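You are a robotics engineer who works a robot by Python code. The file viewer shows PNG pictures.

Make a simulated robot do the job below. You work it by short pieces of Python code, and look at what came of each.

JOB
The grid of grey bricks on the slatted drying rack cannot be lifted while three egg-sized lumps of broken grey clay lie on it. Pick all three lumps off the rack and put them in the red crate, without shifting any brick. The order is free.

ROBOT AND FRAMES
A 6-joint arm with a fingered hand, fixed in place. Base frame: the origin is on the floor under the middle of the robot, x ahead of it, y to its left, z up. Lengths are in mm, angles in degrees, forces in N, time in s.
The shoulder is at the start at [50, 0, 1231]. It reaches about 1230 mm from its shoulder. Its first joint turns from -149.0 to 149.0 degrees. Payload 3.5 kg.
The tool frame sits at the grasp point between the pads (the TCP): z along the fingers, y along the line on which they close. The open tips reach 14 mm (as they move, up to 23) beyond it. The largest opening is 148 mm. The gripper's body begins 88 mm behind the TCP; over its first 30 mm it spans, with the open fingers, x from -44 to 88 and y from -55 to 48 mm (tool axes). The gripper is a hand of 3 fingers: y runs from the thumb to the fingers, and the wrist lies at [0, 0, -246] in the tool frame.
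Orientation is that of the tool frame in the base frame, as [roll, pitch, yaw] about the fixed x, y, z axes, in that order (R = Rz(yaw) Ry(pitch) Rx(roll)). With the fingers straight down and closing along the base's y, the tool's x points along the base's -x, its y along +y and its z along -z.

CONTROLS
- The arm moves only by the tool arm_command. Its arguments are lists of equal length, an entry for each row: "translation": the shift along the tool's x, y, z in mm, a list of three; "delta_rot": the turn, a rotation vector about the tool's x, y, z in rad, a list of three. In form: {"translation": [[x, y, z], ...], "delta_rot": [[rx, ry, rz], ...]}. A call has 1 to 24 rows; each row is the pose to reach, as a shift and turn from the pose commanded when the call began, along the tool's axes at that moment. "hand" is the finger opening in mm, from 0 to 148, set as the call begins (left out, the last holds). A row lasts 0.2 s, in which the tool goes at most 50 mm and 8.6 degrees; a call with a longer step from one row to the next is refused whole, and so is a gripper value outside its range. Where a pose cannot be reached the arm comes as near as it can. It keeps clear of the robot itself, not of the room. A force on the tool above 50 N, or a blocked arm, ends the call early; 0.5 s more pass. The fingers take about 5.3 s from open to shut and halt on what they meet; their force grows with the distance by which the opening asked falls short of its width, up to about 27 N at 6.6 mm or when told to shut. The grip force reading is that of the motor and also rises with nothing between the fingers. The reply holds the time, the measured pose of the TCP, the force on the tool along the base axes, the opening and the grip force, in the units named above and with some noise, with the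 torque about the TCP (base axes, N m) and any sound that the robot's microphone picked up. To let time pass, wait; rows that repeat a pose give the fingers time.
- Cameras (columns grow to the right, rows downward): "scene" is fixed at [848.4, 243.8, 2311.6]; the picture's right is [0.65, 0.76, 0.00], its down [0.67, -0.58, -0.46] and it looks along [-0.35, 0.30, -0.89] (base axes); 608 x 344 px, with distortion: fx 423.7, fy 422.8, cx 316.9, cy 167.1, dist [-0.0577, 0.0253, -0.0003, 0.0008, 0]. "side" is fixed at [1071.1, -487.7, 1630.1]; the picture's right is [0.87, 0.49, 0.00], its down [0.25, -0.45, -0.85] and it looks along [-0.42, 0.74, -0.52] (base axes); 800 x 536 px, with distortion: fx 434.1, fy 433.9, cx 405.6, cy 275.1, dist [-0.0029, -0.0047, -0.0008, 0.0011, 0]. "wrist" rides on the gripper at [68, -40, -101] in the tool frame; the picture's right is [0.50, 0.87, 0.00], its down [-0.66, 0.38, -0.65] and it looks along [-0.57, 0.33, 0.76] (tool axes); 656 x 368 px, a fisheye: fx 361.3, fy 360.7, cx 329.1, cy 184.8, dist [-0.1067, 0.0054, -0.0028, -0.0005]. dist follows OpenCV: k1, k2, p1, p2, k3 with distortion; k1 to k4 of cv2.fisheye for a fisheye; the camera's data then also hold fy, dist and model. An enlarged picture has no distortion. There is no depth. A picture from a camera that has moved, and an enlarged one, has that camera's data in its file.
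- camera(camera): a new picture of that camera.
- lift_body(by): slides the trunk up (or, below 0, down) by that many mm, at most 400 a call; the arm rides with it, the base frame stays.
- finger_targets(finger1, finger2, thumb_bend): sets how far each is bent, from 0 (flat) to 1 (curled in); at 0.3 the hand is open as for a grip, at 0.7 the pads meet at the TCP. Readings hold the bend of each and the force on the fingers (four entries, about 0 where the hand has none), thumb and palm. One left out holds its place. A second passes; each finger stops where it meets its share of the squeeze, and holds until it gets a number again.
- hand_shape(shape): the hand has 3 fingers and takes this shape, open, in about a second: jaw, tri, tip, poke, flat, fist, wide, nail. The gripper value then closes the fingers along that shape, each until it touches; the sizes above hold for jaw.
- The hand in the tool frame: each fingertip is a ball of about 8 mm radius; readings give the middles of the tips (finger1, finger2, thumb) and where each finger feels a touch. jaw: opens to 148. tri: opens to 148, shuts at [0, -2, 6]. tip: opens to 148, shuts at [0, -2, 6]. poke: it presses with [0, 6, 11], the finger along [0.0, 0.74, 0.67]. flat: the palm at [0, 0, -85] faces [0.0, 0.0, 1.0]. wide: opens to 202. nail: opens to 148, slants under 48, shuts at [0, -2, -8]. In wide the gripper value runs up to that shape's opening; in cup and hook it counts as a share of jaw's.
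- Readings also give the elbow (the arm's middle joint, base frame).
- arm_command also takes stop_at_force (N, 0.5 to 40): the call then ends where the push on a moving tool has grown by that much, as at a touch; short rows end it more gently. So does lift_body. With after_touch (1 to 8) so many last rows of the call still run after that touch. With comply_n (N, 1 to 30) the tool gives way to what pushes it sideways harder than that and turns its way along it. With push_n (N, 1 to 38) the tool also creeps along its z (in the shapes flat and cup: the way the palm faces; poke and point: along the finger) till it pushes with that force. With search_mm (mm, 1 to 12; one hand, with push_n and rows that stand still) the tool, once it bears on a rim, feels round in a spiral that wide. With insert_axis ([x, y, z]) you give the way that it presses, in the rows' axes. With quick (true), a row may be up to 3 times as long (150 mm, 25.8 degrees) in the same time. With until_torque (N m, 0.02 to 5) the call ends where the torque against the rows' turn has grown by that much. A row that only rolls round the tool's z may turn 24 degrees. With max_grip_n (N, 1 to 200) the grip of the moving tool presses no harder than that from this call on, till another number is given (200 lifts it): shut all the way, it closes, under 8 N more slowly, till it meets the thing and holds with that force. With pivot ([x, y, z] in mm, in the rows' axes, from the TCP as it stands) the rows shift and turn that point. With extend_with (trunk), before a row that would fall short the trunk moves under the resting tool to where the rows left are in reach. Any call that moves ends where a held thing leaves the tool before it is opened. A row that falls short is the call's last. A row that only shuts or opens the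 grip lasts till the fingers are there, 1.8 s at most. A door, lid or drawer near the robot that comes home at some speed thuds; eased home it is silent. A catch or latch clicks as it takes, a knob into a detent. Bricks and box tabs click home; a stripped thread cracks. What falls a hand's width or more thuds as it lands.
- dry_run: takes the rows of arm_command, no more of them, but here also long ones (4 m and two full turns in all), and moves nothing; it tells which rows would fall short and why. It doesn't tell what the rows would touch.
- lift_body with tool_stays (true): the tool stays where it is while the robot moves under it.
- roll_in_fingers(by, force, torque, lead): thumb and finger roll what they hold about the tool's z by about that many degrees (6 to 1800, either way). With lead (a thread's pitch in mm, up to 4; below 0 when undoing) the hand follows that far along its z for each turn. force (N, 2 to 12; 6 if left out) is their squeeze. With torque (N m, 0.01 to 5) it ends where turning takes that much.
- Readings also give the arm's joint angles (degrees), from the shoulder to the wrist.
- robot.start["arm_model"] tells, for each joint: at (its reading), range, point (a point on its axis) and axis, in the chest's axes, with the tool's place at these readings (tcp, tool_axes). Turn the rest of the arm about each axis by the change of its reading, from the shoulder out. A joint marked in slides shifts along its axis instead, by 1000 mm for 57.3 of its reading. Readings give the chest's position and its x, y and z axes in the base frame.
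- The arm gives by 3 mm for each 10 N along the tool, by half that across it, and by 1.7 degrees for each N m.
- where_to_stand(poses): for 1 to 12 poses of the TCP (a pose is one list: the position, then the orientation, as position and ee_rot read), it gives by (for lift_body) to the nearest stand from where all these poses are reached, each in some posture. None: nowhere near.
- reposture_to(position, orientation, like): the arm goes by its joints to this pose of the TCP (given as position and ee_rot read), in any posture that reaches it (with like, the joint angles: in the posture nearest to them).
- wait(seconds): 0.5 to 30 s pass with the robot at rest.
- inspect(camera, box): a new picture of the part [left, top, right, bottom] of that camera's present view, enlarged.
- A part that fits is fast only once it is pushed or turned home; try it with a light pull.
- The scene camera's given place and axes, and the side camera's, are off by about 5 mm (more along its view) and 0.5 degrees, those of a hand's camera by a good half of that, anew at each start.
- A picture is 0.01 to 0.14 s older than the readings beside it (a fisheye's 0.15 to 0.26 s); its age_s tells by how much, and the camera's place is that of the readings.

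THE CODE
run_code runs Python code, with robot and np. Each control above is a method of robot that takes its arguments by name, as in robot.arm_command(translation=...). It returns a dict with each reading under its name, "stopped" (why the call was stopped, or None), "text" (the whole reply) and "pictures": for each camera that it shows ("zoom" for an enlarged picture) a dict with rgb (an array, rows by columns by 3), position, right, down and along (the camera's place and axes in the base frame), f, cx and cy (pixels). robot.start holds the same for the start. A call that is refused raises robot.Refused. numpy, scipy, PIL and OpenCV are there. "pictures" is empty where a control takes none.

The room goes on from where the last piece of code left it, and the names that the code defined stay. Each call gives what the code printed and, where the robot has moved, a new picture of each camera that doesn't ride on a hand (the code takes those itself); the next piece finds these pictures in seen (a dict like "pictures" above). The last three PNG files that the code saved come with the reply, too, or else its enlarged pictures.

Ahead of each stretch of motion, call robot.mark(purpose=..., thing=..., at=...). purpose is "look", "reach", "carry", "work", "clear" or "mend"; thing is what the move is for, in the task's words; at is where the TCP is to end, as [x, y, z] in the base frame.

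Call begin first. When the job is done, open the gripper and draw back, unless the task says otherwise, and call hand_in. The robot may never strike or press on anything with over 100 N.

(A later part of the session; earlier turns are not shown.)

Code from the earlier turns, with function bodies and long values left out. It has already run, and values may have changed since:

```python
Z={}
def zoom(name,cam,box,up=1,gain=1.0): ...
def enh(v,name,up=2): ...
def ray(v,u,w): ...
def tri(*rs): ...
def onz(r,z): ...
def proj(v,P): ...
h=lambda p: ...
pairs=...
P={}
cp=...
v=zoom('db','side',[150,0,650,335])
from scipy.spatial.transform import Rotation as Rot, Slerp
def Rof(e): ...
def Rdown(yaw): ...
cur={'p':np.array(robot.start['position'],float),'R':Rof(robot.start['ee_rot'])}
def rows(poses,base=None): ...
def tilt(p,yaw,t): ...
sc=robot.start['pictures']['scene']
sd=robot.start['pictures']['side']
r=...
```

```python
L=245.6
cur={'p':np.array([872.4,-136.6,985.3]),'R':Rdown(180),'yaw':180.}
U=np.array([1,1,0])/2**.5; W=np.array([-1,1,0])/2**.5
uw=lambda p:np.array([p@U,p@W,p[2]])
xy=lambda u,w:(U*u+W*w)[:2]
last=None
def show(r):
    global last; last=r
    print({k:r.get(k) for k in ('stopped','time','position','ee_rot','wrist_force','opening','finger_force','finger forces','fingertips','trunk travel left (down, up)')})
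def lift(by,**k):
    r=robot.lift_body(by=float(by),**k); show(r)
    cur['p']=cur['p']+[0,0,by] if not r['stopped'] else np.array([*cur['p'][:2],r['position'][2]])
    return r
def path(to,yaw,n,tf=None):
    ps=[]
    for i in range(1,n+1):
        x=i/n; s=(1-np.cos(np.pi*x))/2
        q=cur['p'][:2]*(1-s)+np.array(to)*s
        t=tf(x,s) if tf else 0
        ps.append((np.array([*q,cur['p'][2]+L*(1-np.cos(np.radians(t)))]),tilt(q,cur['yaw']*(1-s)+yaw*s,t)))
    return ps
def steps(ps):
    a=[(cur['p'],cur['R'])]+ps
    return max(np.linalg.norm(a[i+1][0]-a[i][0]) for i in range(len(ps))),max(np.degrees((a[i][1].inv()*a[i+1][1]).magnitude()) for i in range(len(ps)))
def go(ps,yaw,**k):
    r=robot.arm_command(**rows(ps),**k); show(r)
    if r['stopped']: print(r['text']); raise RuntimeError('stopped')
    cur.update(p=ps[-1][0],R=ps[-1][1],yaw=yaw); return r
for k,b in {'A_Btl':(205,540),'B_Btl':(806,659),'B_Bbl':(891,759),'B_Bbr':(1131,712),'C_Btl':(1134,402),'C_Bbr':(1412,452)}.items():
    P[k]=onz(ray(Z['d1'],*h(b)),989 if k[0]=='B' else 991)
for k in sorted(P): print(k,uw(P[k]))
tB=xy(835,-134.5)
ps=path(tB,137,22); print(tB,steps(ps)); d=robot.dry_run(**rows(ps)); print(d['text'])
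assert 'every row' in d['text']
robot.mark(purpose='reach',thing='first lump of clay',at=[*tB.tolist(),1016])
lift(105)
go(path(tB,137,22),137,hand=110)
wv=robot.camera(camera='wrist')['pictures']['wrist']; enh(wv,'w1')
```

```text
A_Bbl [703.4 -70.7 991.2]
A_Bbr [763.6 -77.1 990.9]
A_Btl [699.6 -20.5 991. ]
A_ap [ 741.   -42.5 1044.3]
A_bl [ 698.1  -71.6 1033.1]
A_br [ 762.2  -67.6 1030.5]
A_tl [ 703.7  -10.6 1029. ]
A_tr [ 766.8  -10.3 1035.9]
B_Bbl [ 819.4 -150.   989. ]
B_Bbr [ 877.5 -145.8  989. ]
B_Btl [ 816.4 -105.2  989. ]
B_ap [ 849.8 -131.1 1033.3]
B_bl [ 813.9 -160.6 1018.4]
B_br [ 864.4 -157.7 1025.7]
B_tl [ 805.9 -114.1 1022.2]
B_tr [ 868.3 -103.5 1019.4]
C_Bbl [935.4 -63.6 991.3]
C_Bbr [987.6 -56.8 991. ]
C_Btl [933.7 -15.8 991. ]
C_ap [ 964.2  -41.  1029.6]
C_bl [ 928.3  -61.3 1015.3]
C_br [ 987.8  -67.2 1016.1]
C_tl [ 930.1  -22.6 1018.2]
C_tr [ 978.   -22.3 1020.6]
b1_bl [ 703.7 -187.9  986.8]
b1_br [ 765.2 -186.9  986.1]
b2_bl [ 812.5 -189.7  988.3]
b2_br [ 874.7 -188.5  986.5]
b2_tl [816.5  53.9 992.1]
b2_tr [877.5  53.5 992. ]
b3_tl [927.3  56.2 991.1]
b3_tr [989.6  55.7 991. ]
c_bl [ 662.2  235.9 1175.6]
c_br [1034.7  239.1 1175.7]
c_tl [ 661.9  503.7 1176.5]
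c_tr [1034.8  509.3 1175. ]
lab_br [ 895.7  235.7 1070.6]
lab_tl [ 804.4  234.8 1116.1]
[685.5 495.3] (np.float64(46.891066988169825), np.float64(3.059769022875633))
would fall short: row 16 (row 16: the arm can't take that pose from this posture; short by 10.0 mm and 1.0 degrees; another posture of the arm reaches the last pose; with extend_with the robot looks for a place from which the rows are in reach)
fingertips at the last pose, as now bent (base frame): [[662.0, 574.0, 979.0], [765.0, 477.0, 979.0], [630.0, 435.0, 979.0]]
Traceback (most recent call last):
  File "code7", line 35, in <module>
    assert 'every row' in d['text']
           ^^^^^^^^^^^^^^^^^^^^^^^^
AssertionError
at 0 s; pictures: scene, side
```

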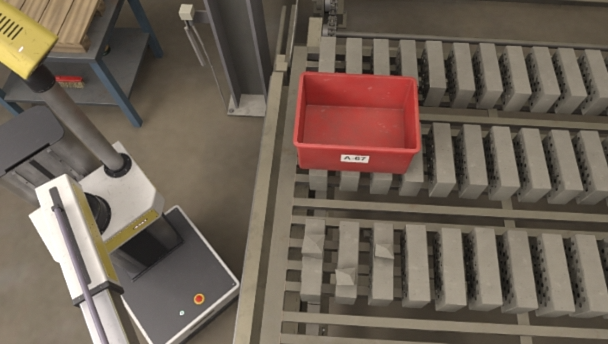

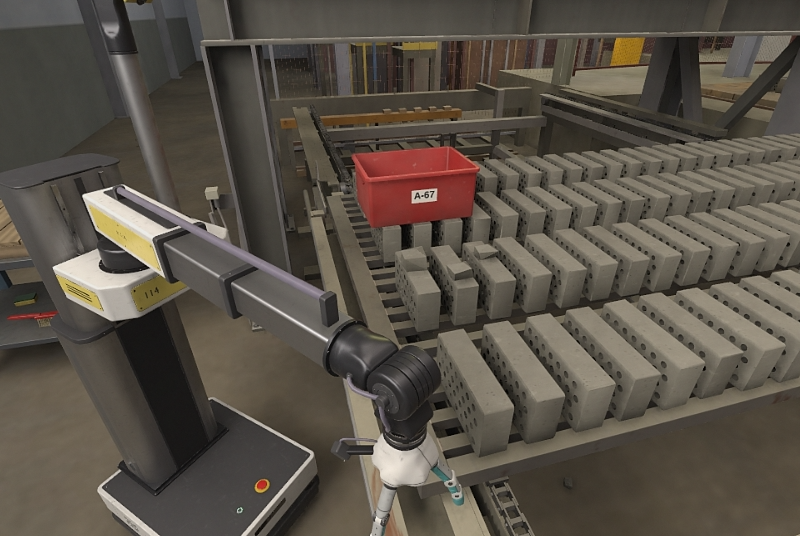

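```python
for n in (20,21,22,23,24):
  for dz in (0,-0.5,0.5):
    ps=[(p+[0,0,dz],R) for p,R in path(tB,137,n)]
    d=robot.dry_run(**rows(ps)); print(n,dz,d['text'].split('\n')[0][:170])
print([ (p, round(np.hypot(p[0]-50,p[1]))) for p,R in path(tB,137,22)][13:18])
print(robot.dry_run(translation=[[0,0,0]],delta_rot=[[0,0,0]]))
print(robot.dry_run(translation=[[0,3000,0]],delta_rot=[[0,0,0]])['text'])
print(robot.dry_run(translation=[[3000,0,0]],delta_rot=[[0,0,0]])['text'])
```

```text
20 0 every row is in reach
20 -0.5 every row is in reach
20 0.5 every row is in reach
21 0 every row is in reach
21 -0.5 every row is in reach
21 0.5 would fall short: row 16, 17 (row 16: the arm can't take that pose from this posture; short by 25.0 mm and 2.0 degrees; another posture of the arm reaches the last pose; 
22 0 would fall short: row 16 (row 16: the arm can't take that pose from this posture; short by 10.0 mm and 1.0 degrees; another posture of the arm reaches the last pose; with
22 -0.5 every row is in reach
22 0.5 would fall short: row 16, 17 (row 16: the arm can't take that pose from this posture; short by 19.0 mm and 1.0 degrees; another posture of the arm reaches the last pose; 
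23 0 would fall short: row 16 (row 16: the arm can't take that pose from this posture; short by 10.0 mm and 1.0 degrees; another posture of the arm reaches the last pose; with
23 -0.5 every row is in reach
23 0.5 would fall short: row 16, 17, 18 (row 16: the arm can't take that pose from this posture; short by 20.0 mm and 1.0 degrees; another posture of the arm reaches the last po
24 0 would fall short: row 16 (row 16: the arm can't take that pose from this posture; short by 10.0 mm and 1.0 degrees; another posture of the arm reaches the last pose; with
24 -0.5 every row is in reach
24 0.5 would fall short: row 16, 17, 18 (row 16: the arm can't take that pose from this posture; short by 20.0 mm and 1.0 degrees; another posture of the arm reaches the last po
[(array([740.2, 310.6, 985.3]), 757), (array([728.5, 350.2, 985.3]), 764), (array([717.8, 386.3, 985.3]), 771), (array([708.4, 418.2, 985.3]), 780), (array([700.4, 445.2, 985.3]), 788)]
{'stopped': None, 'text': 'every row is in reach\nfingertips at the last pose, as now bent (base frame): [[801.0, -96.0, 979.0], [943.0, -96.0, 979.0], [872.0, -219.0, 979.0]]', 'every row is in reach': '', 'fingertips at the last pose, as now bent (base frame)': [[801.0, -96.0, 979.0], [943.0, -96.0, 979.0], [872.0, -219.0, 979.0]], 'pictures': {}}
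Traceback (most recent call last):
  File "code8", line 8, in <module>
    print(robot.dry_run(translation=[[0,3000,0]],delta_rot=[[0,0,0]])['text'])
          ~~~~~~~~~~~~~^^^^^^^^^^^^^^^^^^^^^^^^^^^^^^^^^^^^^^^^^^^^^^
Refused: 3000 is not a number from -1500 to 1500
at 0 s; pictures: scene, side
```

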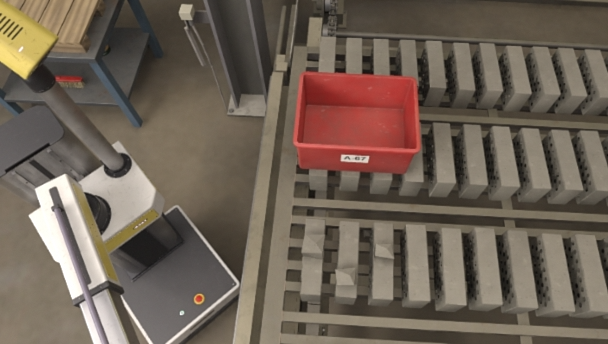

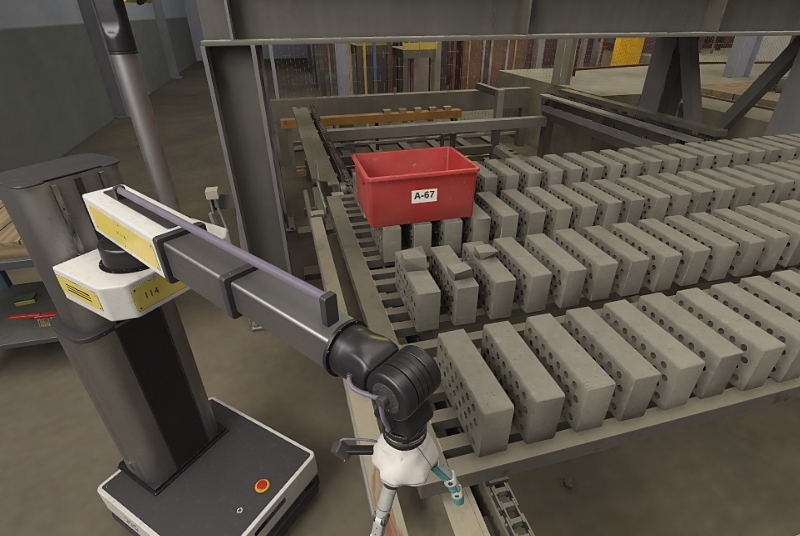

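```python
def ok(ps): return 'every row' in robot.dry_run(**rows(ps))['text']
for q in (cur['p'][:2],tB,[600,-137]):
    print(q,[(float(dz),int(ok([(np.array([*q,cur['p'][2]+dz]),Rdown(180))]))) for dz in np.arange(-4,3.1,0.5)])
for dz in (-2,-1.5,-1,-0.75,-0.25):
    print(dz,ok([(p+[0,0,dz],R) for p,R in path(tB,137,24)]))
```

```text
[ 872.4 -136.6] [(-4.0, 0), (-3.5, 0), (-3.0, 1), (-2.5, 1), (-2.0, 1), (-1.5, 1), (-1.0, 1), (-0.5, 1), (0.0, 1), (0.5, 1), (1.0, 1), (1.5, 1), (2.0, 1), (2.5, 1), (3.0, 0)]
[685.5 495.3] [(-4.0, 0), (-3.5, 0), (-3.0, 0), (-2.5, 0), (-2.0, 1), (-1.5, 1), (-1.0, 1), (-0.5, 1), (0.0, 1), (0.5, 1), (1.0, 0), (1.5, 0), (2.0, 0), (2.5, 0), (3.0, 0)]
[600, -137] [(-4.0, 0), (-3.5, 0), (-3.0, 0), (-2.5, 0), (-2.0, 0), (-1.5, 0), (-1.0, 1), (-0.5, 1), (0.0, 1), (0.5, 1), (1.0, 1), (1.5, 1), (2.0, 1), (2.5, 1), (3.0, 1)]
-2 False
-1.5 True
-1 True
-0.75 True
-0.25 True
at 0 s; pictures: scene, side
```

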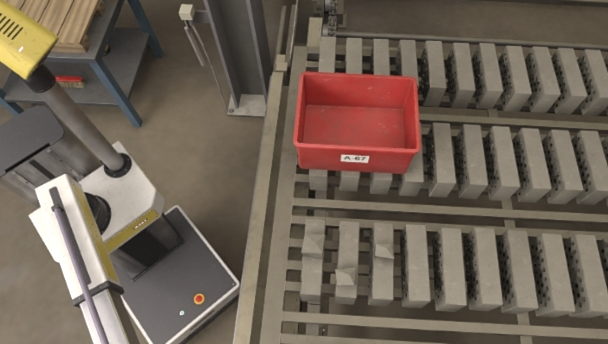

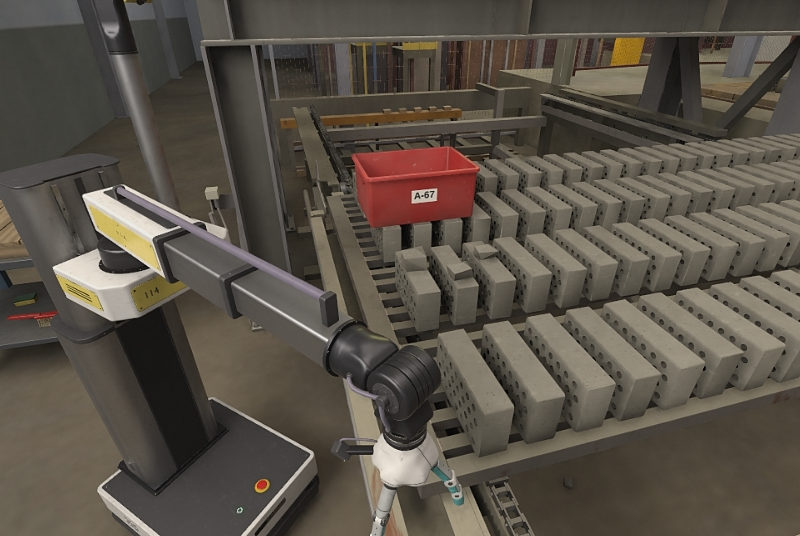

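```python
def trim(ps,span=4):
    n=len(ps); good=[]
    mk=lambda dz:[(p+[0,0,dz*(1-np.cos(np.pi*(i+1)/n))/2],R) for i,(p,R) in enumerate(ps)]
    for dz in np.arange(-span,span+.1,0.5):
        if ok(mk(dz)): good.append(float(dz))
    print('good dz',good)
    assert good
    return mk(good[len(good)//2] if len(good)%2 else np.median(good))
robot.mark(purpose='reach',thing='first lump of clay',at=[*tB.tolist(),1016])
lift(105)
ps=trim(path(tB,137,22))
go(ps,137,hand=110)
print(last['joint angles'],last['chest position'])
wv=robot.camera(camera='wrist')['pictures']['wrist']; enh(wv,'w1')
```

```text
{'stopped': None, 'time': 1.7, 'position': [873.9, -136.4, 1090.7], 'ee_rot': [180.0, -0.1, 179.9], 'wrist_force': [0.4, 0.9, 0.8], 'opening': 148.0, 'finger_force': 0.1, 'finger forces': [0.0, 0.1, 0.1, 0.0, 0.0, 0.0], 'fingertips': [[70.8, 40.8, 6.1], [-71.2, 40.0, 5.8], [0.1, -82.3, 6.4]], 'trunk travel left (down, up)': [-851.0, 119.0]}
good dz [-3.0, -2.5, -2.0, -1.5, -1.0, -0.5]
{'stopped': None, 'time': 5.0, 'position': [750.6, 268.1, 1090.0], 'ee_rot': [180.0, 0.0, 152.6], 'wrist_force': [-0.5, 0.3, 0.3], 'opening': 109.5, 'finger_force': 0.1, 'finger forces': [0.0, 0.0, 0.1, 0.0, 0.1, 0.0], 'fingertips': [[54.9, 32.0, 6.2], [-55.0, 32.2, 6.4], [-0.3, -62.8, 5.3]], 'trunk travel left (down, up)': [-851.0, 119.0]}
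[-20.8, 0.0, 8.2, 9.6, 0.0, -90.0, -41.8] [1.1, 1.4, 1335.4]
at 5 s; pictures: scene, side, w1.png
```

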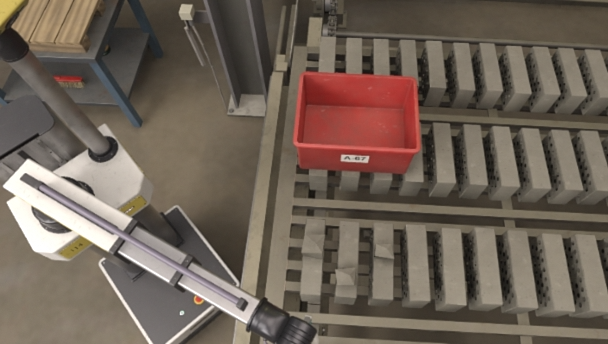

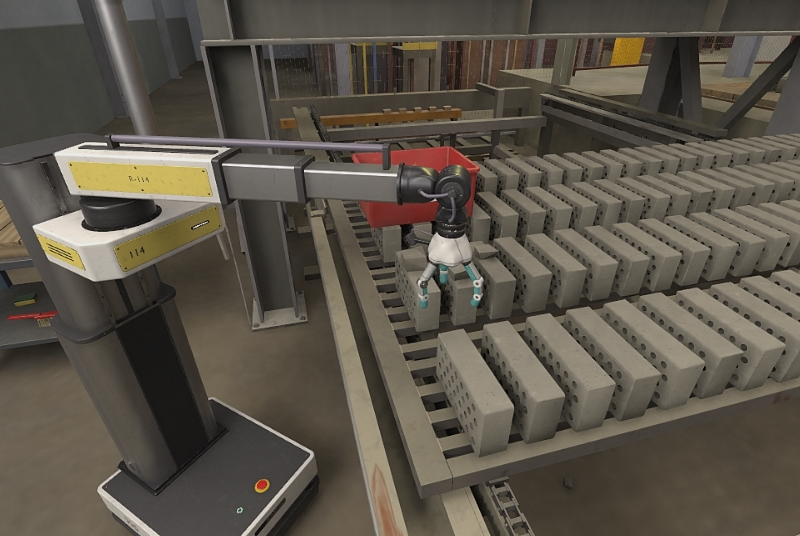

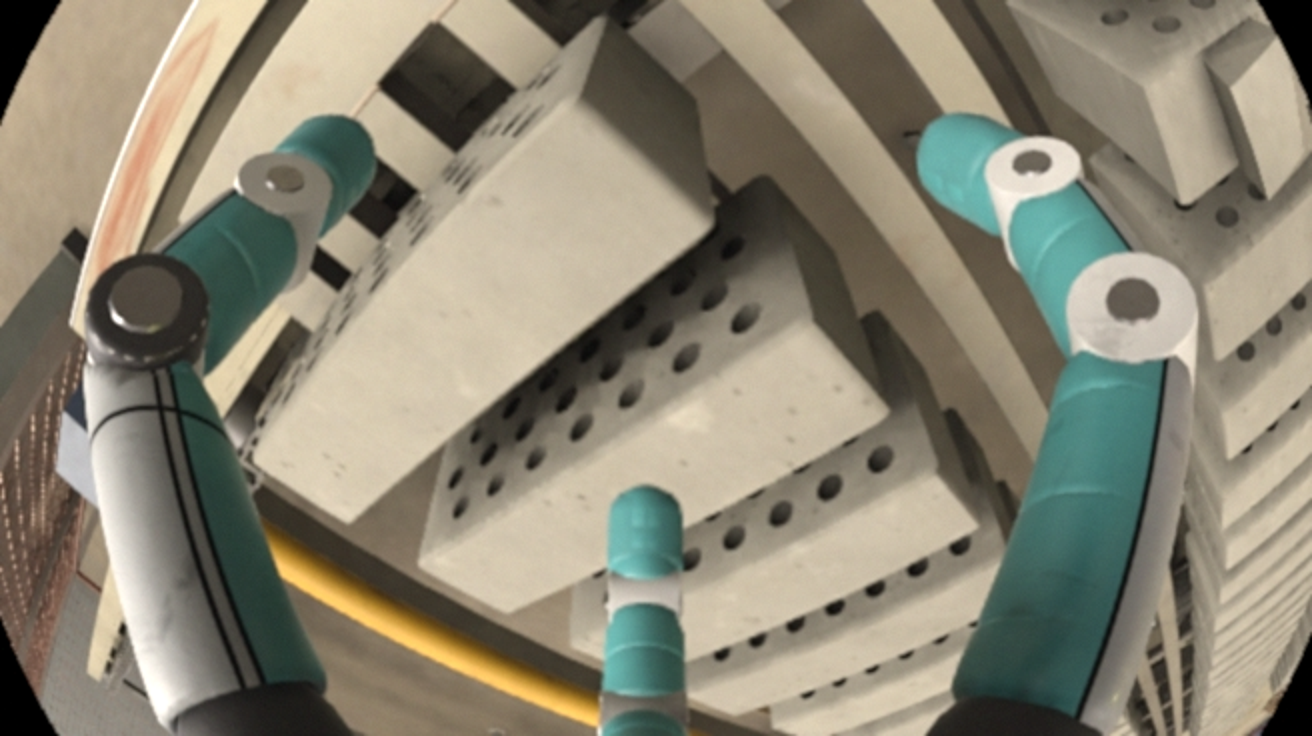

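```python
print(last['text'])
print([p for p,R in ps][10:16])
print(robot.dry_run(translation=[[0,0,0]],delta_rot=[[0,0,0]])['text'])
v=zoom('dh2','side',[395,225,505,320]);enh(v,'dh2')
st2=last; wv1=wv
```

```text
time: 5.0
position: [750.6, 268.1, 1090.0]
ee_rot: [180.0, 0.0, 152.6]
wrist_force: [-0.5, 0.3, 0.3]
moment: [0.01, 0.01, -0.04]
opening: 109.5
finger_force: 0.1
shape: jaw
bend: [0.4, 0.4, 0.41]
finger forces: [0.0, 0.0, 0.1, 0.0, 0.1, 0.0]
fingertips: [[54.9, 32.0, 6.2], [-55.0, 32.2, 6.4], [-0.3, -62.8, 5.3]]
joint angles: [-20.8, 0.0, 8.2, 9.6, 0.0, -90.0, -41.8]
elbow: [658.4, 233.3, 1336.8]
out of reach, approached as far as the arm can: row 14 (row 14: the arm can't take that pose from this posture; short by 44.0 mm and 3.0 degrees)
joints allow a turn about the tool's z of: [210.0, -130.0]
trunk travel left (down, up): [-851.0, 119.0]
chest position: [1.1, 1.4, 1335.4]
chest axes: [[1.0, 0.0, 0.0001], [0.0, 1.0, -0.0003], [-0.0001, 0.0003, 1.0]]
[array([ 779. ,  179.4, 1089.4]), array([ 765.7,  224.3, 1089.3]), array([ 752.6,  268.4, 1089.2]), array([ 740.2,  310.6, 1089.1]), array([ 728.5,  350.2, 1089. ]), array([ 717.8,  386.3, 1088.9])]
every row is in reach
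fingertips at the last pose, as now bent (base frame): [[717.0, 322.0, 1086.0], [815.0, 271.0, 1086.0], [722.0, 212.0, 1086.0]]
dh2 (538, 800, 3) 2454.9 148.8 283.3
at 5 s; pictures: scene, side, dh2.png
```

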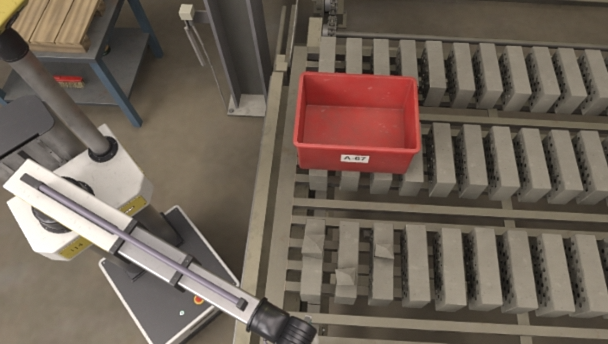

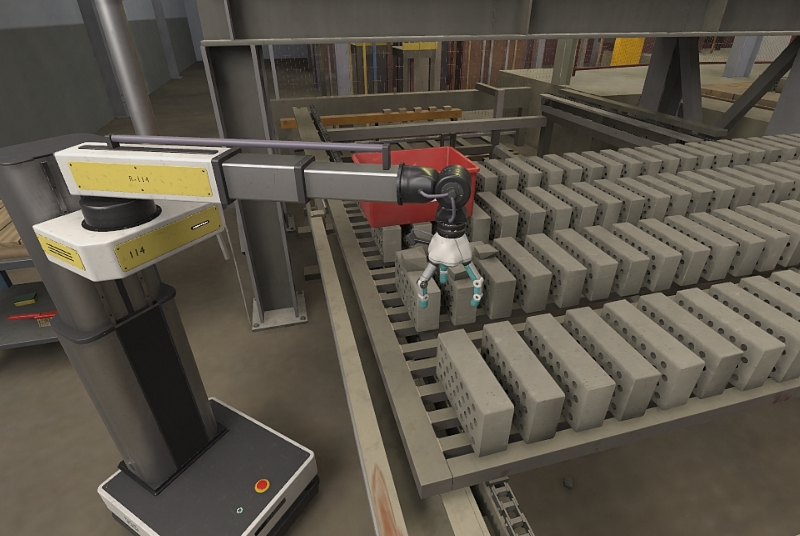

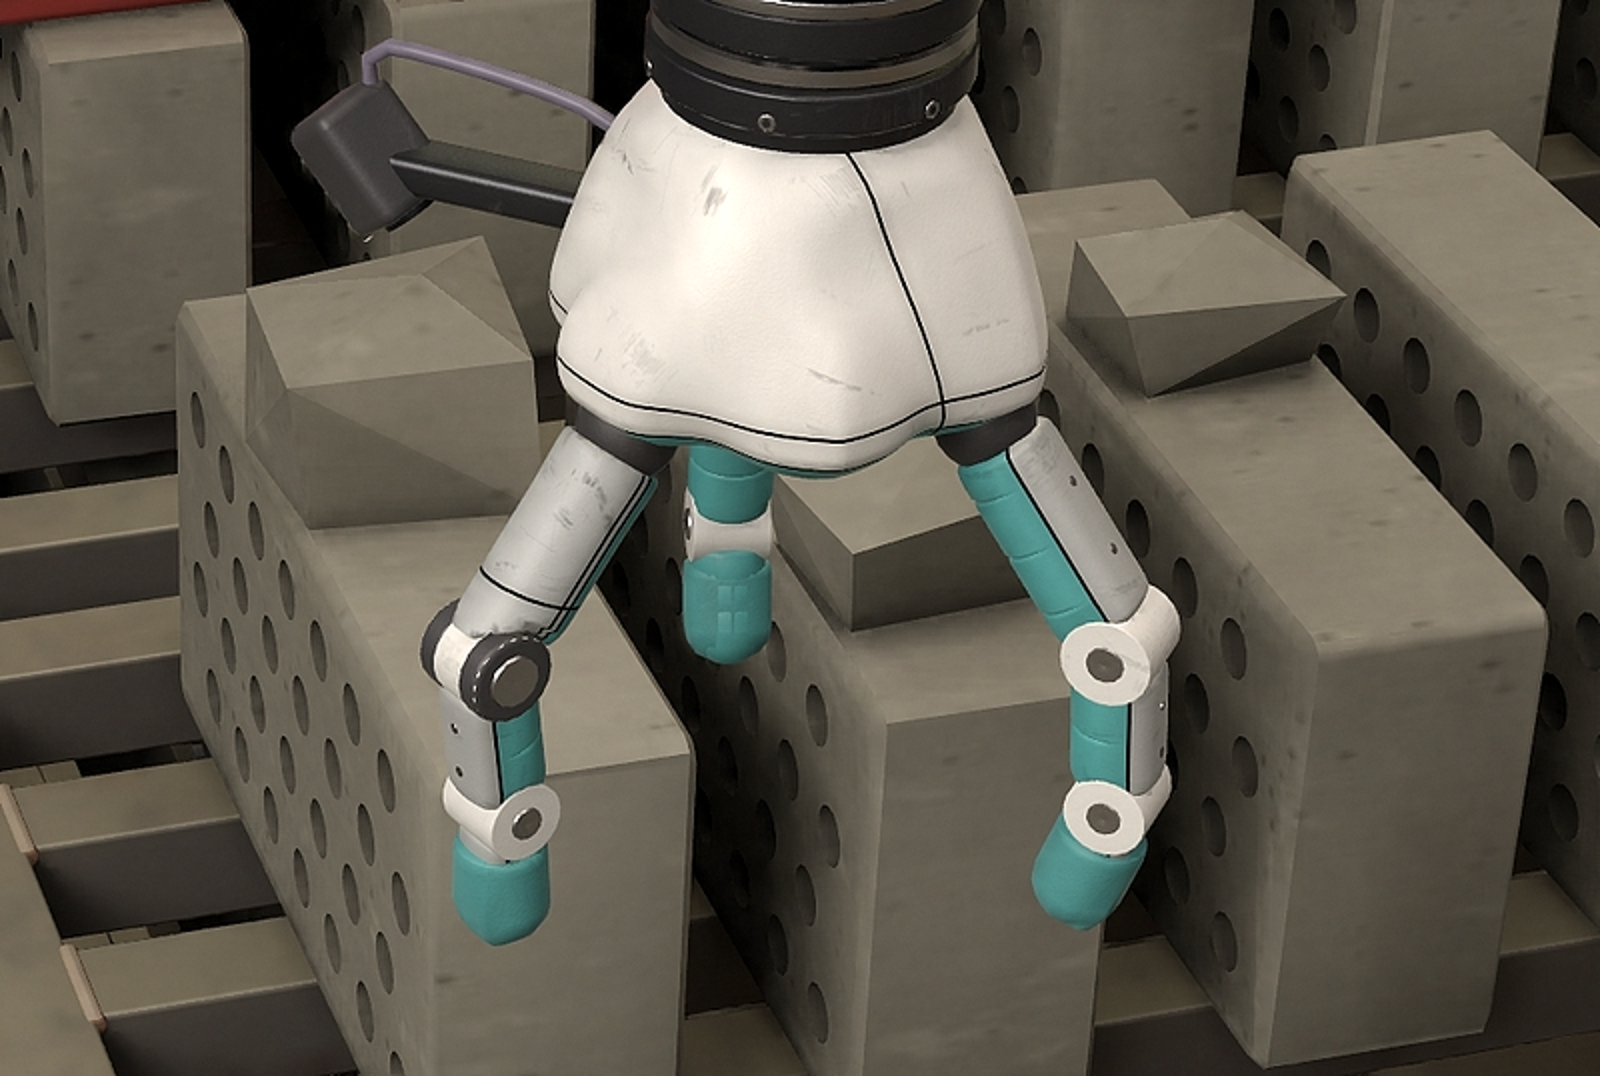

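```python
import time
cur={'p':np.array([751.,268.2,1090.]),'R':Rdown(152.65),'yaw':152.65}
def window(prev,p,R,c=0,span=4,st=0.25):
    g=[]
    for dz in np.arange(c-span,c+span+.01,st):
        if ok(prev+[(p+[0,0,dz],R)]): g.append(float(dz))
    return g
t0=time.time()
ps=path(tB,137,10); out=[]
for p,R in ps:
    g=window(out,p,R,st=0.5)
    print(p,g)
    out.append((p+[0,0,np.median(g)],R))
print(time.time()-t0)
Rm=Rof(st2['ee_rot']); tips=np.array(st2['position'])+Rm.apply(st2['fingertips'])
print(tips, proj(Z['dh2'],tips)*2+.5, proj(wv1,tips)*2+.5)
```

```text
[ 749.4  273.8 1090. ] [-3.0, -2.5, -2.0, -1.5, -1.0, -0.5, 0.0, 0.5, 1.0, 1.5]
[ 744.7  289.9 1090. ] [-3.5, -3.0, -2.5, -2.0, -1.5, -1.0, -0.5, 0.0, 0.5, 1.0]
[ 737.5  315.  1090. ] [-3.0, -2.5, -2.0, -1.5, -1.0, -0.5, 0.0, 0.5, 1.0, 1.5]
[ 728.4  346.7 1090. ] [-3.5, -3.0, -2.5, -2.0, -1.5, -1.0, -0.5, 0.0, 0.5, 1.0]
[ 718.3  381.8 1090. ] [-2.5, -2.0, -1.5, -1.0, -0.5, 0.0, 0.5, 1.0, 1.5, 2.0]
[ 708.2  416.9 1090. ] [-2.5, -2.0, -1.5, -1.0, -0.5, 0.0, 0.5, 1.0, 1.5, 2.0]
[ 699.   448.5 1090. ] [-3.0, -2.5, -2.0, -1.5, -1.0, -0.5, 0.0, 0.5, 1.0, 1.5]
[ 691.8  473.6 1090. ] [-3.5, -3.0, -2.5, -2.0, -1.5, -1.0, -0.5, 0.0, 0.5, 1.0]
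[ 687.1  489.8 1090. ] [-3.0, -2.5, -2.0, -1.5, -1.0, -0.5, 0.0, 0.5, 1.0, 1.5]
[ 685.5  495.3 1090. ] [-3.5, -3.0, -2.5, -2.0, -1.5, -1.0, -0.5, 0.0, 0.5, 1.0]
25.458823204040527
[[ 716.6  321.8 1083.8]
 [ 814.2  271.4 1083.6]
 [ 722.   212.2 1084.7]] [[ 720.4  619.8]
 [1064.5  869.6]
 [ 504.   883.2]] [[969.7 176.1]
 [658.2 522.8]
 [345.  180.1]]
at 5 s; pictures: scene, side
```

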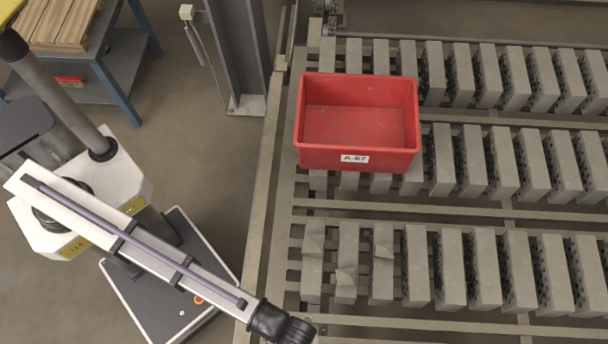

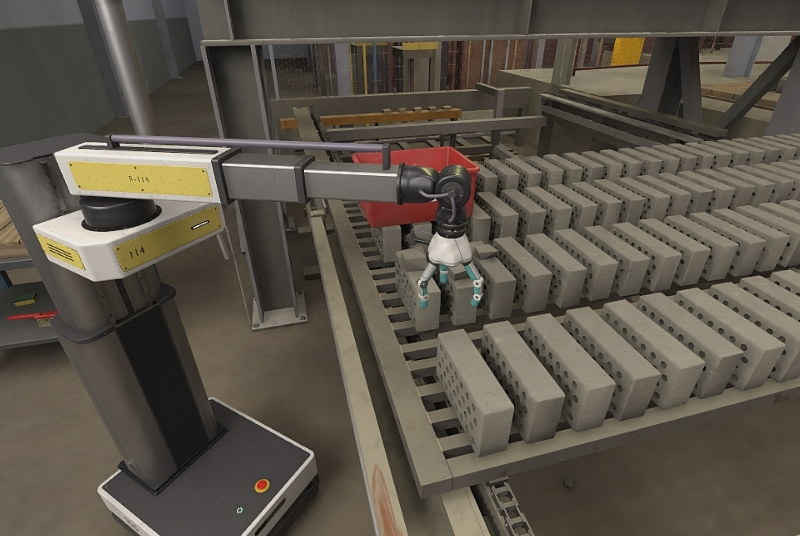

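```python
def centre(ps,verbose=True):
    out=[];c=0;cs=[]
    for p,R in ps:
        f=lambda dz: ok(out+[(p+[0,0,dz],R)])
        s=None
        for d in (0,1,-1,2,-2,3,-3,4,-4,5,-5):
            if f(c+d): s=c+d;break
        if s is None:
            print(robot.dry_run(**rows(out+[(p+[0,0,c],R)]))['text']); raise RuntimeError('no window')
        e=[]
        for sg in (-1,1):
            a,b=s,s+sg*6.4
            for _ in range(6):
                m=(a+b)/2
                if f(m): a=m
                else: b=m
            e.append((a+b)/2)
        c=(e[0]+e[1])/2; cs.append((round(c,2),round(e[1]-e[0],1)))
        out.append((p+[0,0,c],R))
    if verbose: print('centres',cs)
    return out
def go(ps,yaw,**k):
    r=robot.arm_command(**rows(ps),**k); show(r)
    if r['stopped'] or 'out of reach' in r['text']:
        print(r['text']); raise RuntimeError('stopped')
    cur.update(p=ps[-1][0],R=ps[-1][1],yaw=yaw); return r
ps=centre(path(tB,137,10))
robot.mark(purpose='reach',thing='first lump of clay',at=[*tB.tolist(),1012])
go(ps,137)
st3=last
wv2=robot.camera(camera='wrist')['pictures']['wrist']; enh(wv2,'w2')
v=zoom('dh3','side',[385,195,510,300]);enh(v,'dh3')
```

```text
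centres [(-0.65, 5.0), (-1.1, 5.0), (-0.85, 5.0), (-1.1, 5.0), (-0.25, 5.0), (-0.4, 5.0), (-0.65, 5.0), (-1.1, 5.0), (-0.95, 5.0), (-1.1, 5.0)]
{'stopped': None, 'time': 7.3, 'position': [685.6, 495.4, 1090.2], 'ee_rot': [-179.8, -0.1, 136.8], 'wrist_force': [0.5, 0.4, -0.4], 'opening': 109.5, 'finger_force': 0.1, 'finger forces': [0.0, 0.1, 0.1, 0.1, 0.1, 0.1], 'fingertips': [[54.9, 32.0, 6.2], [-55.0, 32.2, 6.4], [-0.3, -62.8, 5.3]], 'trunk travel left (down, up)': [-851.0, 119.0]}
dh3 (538, 800, 3) 2221.0 185.7 409.9
at 7 s; pictures: scene, side, w2.png, dh3.png
```

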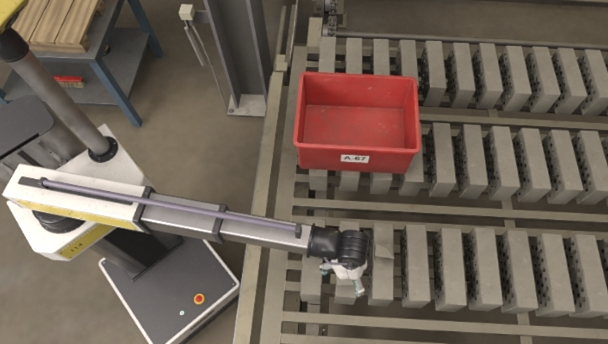

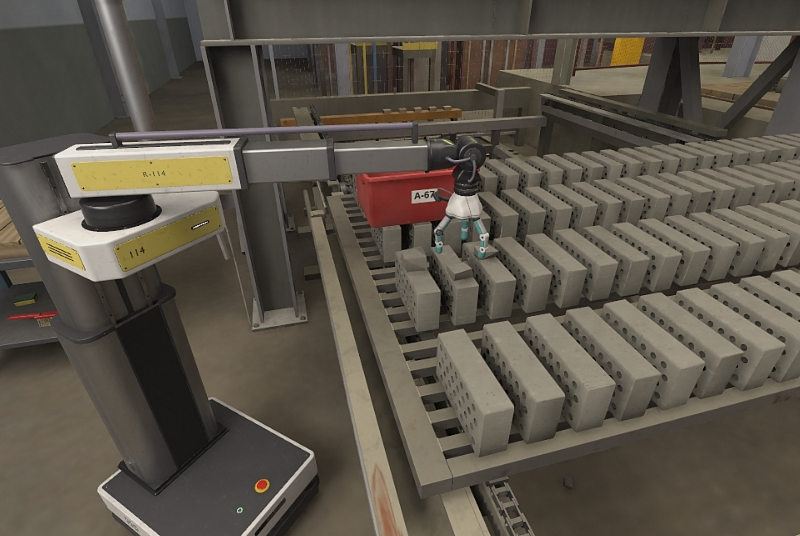

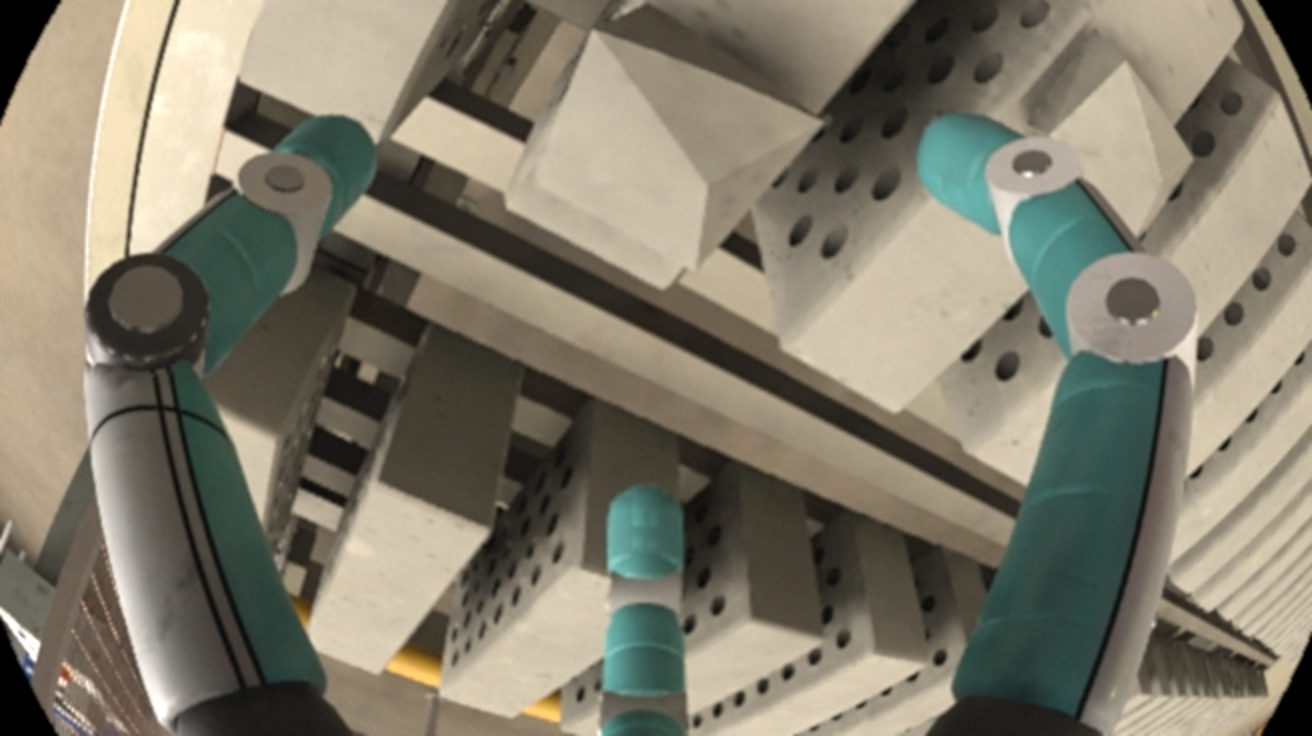

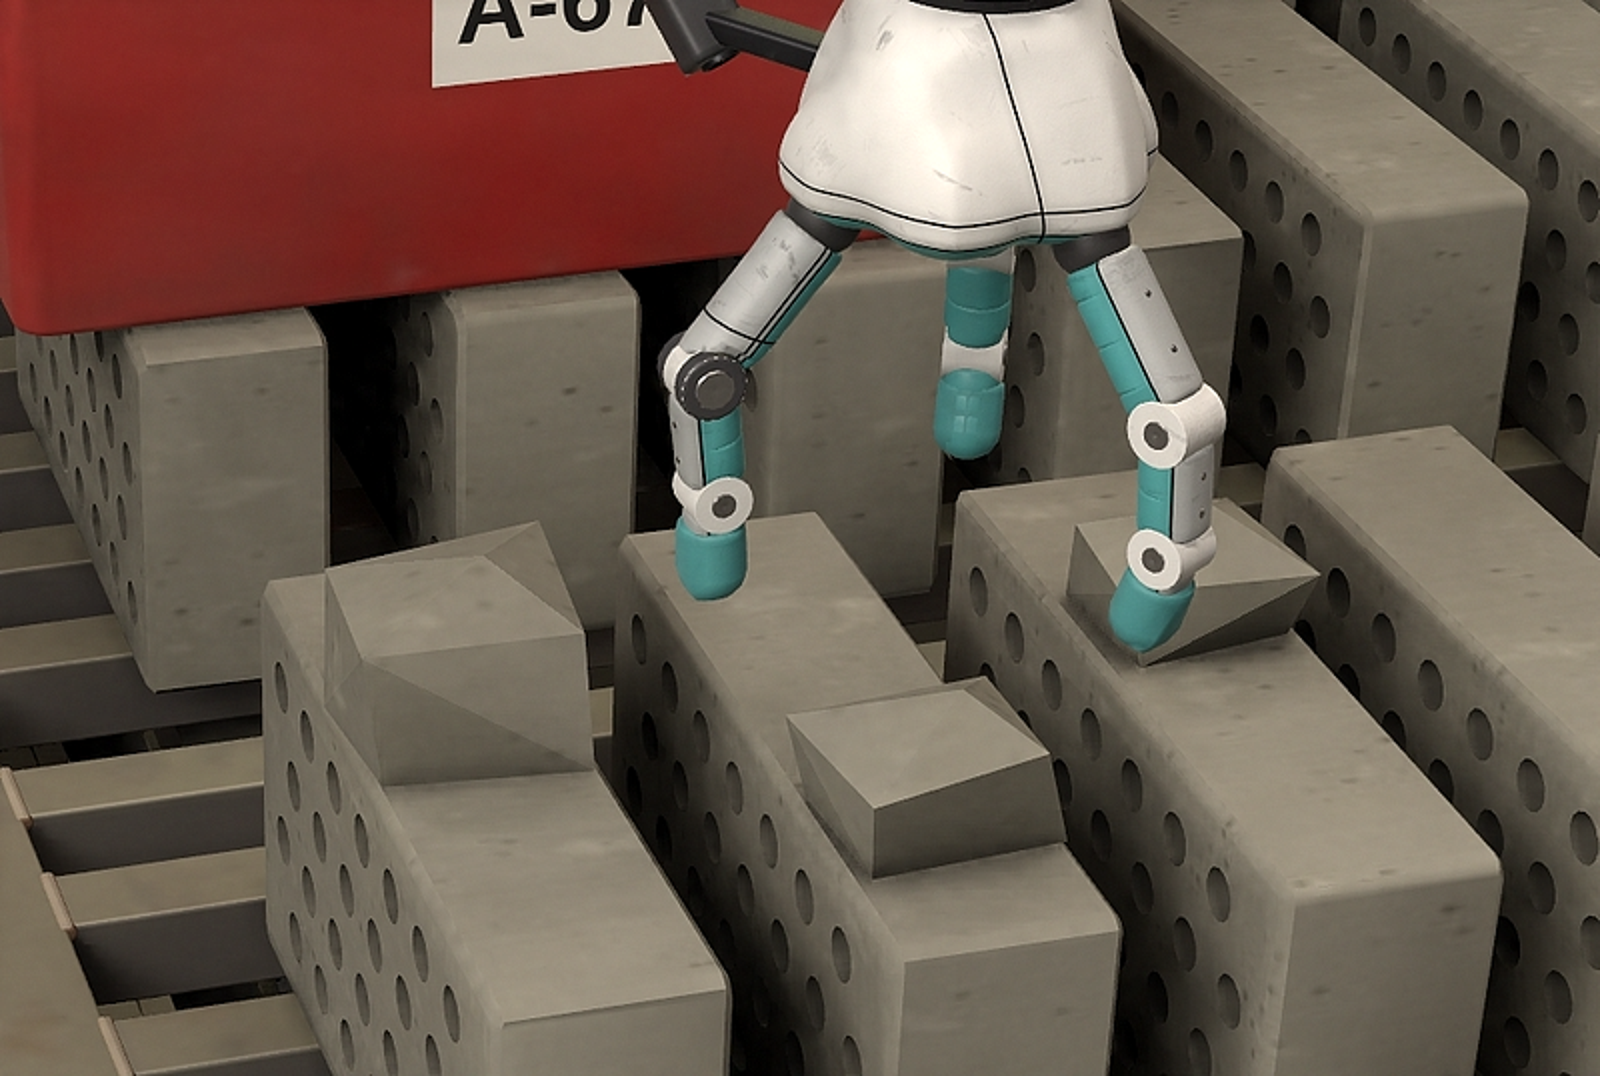

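```python
Rm=Rof(st3['ee_rot']); tips3=np.array(st3['position'])+Rm.apply(st3['fingertips'])
v=zoom('sh3','scene',[305,245,405,305]);enh(v,'sh3')
print(tips3); print('side',proj(Z['dh3'],tips3)*2+.5); print('scene',proj(Z['sh3'],tips3)*2+.5); print('wrist',proj(wv2,tips3)*2+.5)
ks=['B_tl','B_tr','B_br','B_bl','B_ap','B_Btl','b2_bl','b2_br','C_tr','C_br','C_ap']
for k,q in zip(ks,proj(wv2,np.array([P[k] for k in ks]))*2+.5): print(k,q)
v=zoom('wz','wrist',[235,0,435,155]);enh(v,'wz')
for k,q in zip(ks,proj(v,np.array([P[k] for k in ks]))*2+.5): print(k,q)
```

```text
sh3 (346, 608, 3) 2397.0 86.7 -442.9
[[ 667.5  556.3 1084. ]
 [ 747.7  481.2 1083.6]
 [ 642.8  449.4 1085.1]]
side [[ 955.   432.2]
 [1129.1  614.7]
 [ 706.8  565.9]]
scene [[626.1 101.8]
 [628.  534.4]
 [255.3 298.5]]
wrist [[966.3 174.3]
 [654.4 523.2]
 [339.2 179.4]]
B_tl [594.8  55.7]
B_tr [825.1 143.3]
B_br [699.8 292.2]
B_bl [536.9 205.2]
B_ap [711.5 209.2]
B_Btl [652.9  20.2]
b2_bl [507.2 228.7]
b2_br [670.3 303. ]
C_tr [1192.8  172.1]
C_br [1128.4  265.2]
C_ap [1162.5  197. ]
wz (656, 656, 3) 996.2 306.9 674.1
B_tl [420.6 394.2]
B_tr [1106.9  676.3]
B_br [ 728.4 1132.3]
B_bl [266.  876.2]
B_ap [763.6 893.1]
B_Btl [596.3 265.3]
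b2_bl [180.6 943.4]
b2_br [ 646.3 1162.7]
C_tr [2754.9  553.8]
C_br [2260.   980.4]
C_ap [2510.5  696.3]
at 7 s; pictures: sh3.png, wz.png
```

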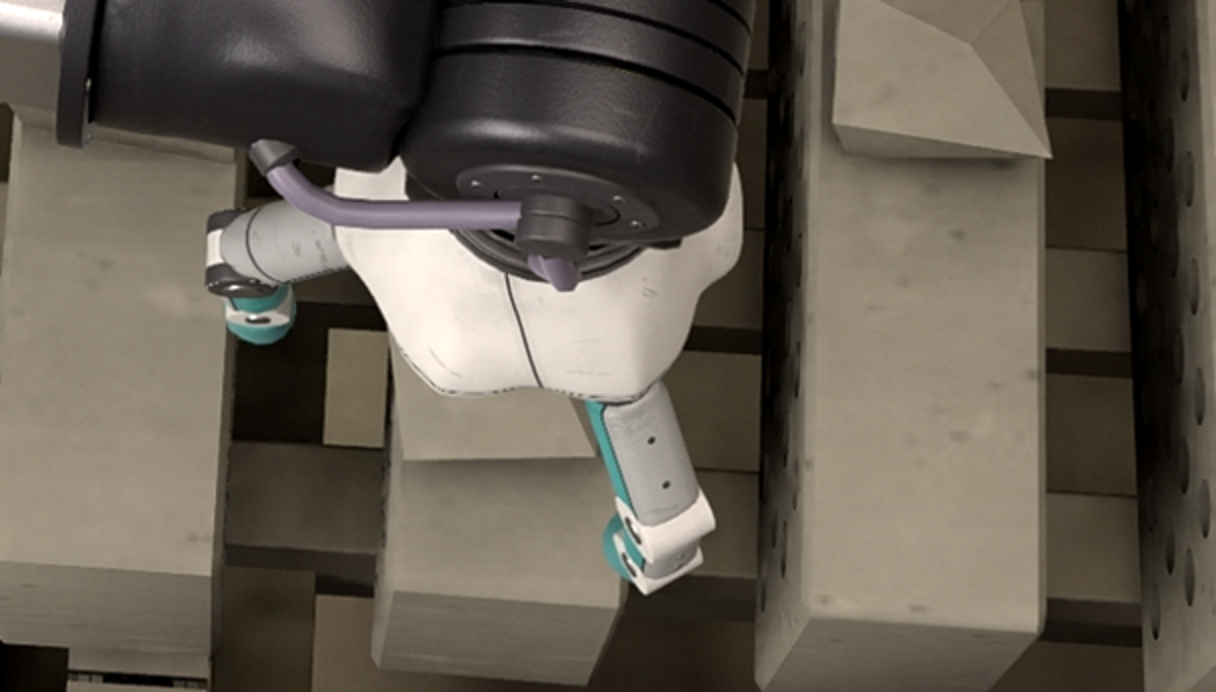

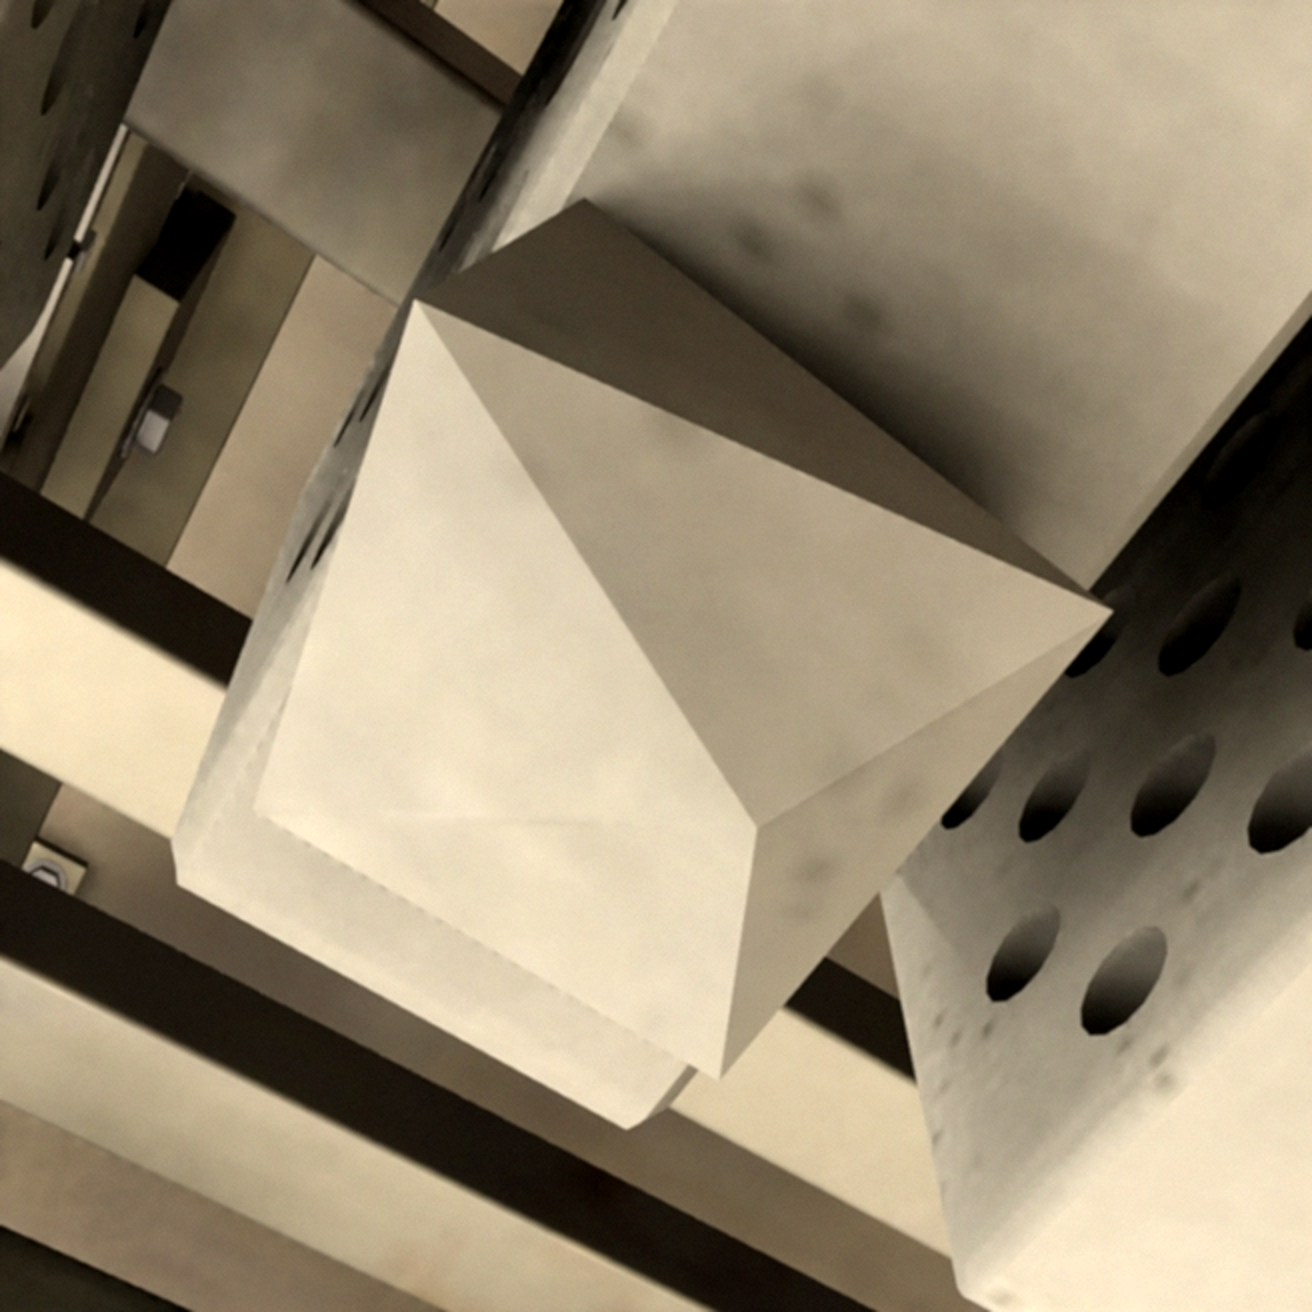

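```python
from scipy.optimize import least_squares
for i,(a,b) in {1:((638,547),(1143,617)),2:((261,309),(712,567))}.items():
    p,e=tri(ray(Z['sh3'],*h(a)),ray(Z['dh3'],*h(b))); print('true-seen (u,w,z)',uw(tips3[i]-p),e)
ob={'B_tl':(415,299),'B_tr':(1113,611),'B_br':(720,1079),'B_bl':(254,808),'B_ap':(757,827),'B_Btl':(585,198)}
ob2={'C_tr':(1191,160),'C_tl':(1127,63),'C_ap':(1163,181)}
def res(d):
    r=[(proj(Z['wz'],P[k]+d)[0]-h(o))/996 for k,o in ob.items()]
    r+=[(proj(wv2,P[k]+d)[0]-h(o))/361*0.5 for k,o in ob2.items()]
    return np.concatenate(r)*200
s=least_squares(res,np.zeros(3)); print('wrist fit',uw(s.x),s.fun)
for k,o in ob.items():
    if k in pairs:
        p,e=tri(ray(Z['wz'],*h(o)),ray(Z['d1'],*h(pairs[k][1]))); print(k,'wrist+side',uw(p-P[k]),round(e,1))
```

```text
true-seen (u,w,z) [-2.4  3.  -0.6] 0.030588750419930127
true-seen (u,w,z) [-1.1  2.5 -0.8] 0.5475708640774771
wrist fit [-3.6  4.6 -1. ] [-0.6  1.1 -0.4 -0.5  0.4 -0.1  0.   0.6  0.3 -0.1  0.5 -0.8  0.4 -0.6
 -0.3 -0.6  0.2 -0.2]
B_tl wrist+side [-1.   4.3 -2.5] 2.6
B_tr wrist+side [ 0.1  3.6 -3. ] 2.1
B_br wrist+side [-0.7  2.6 -2.5] 2.4
B_bl wrist+side [-1.3  3.6 -2.4] 2.5
B_ap wrist+side [-0.8  3.1 -2.5] 2.3
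at 7 s; pictures: none, as the robot has not moved
```

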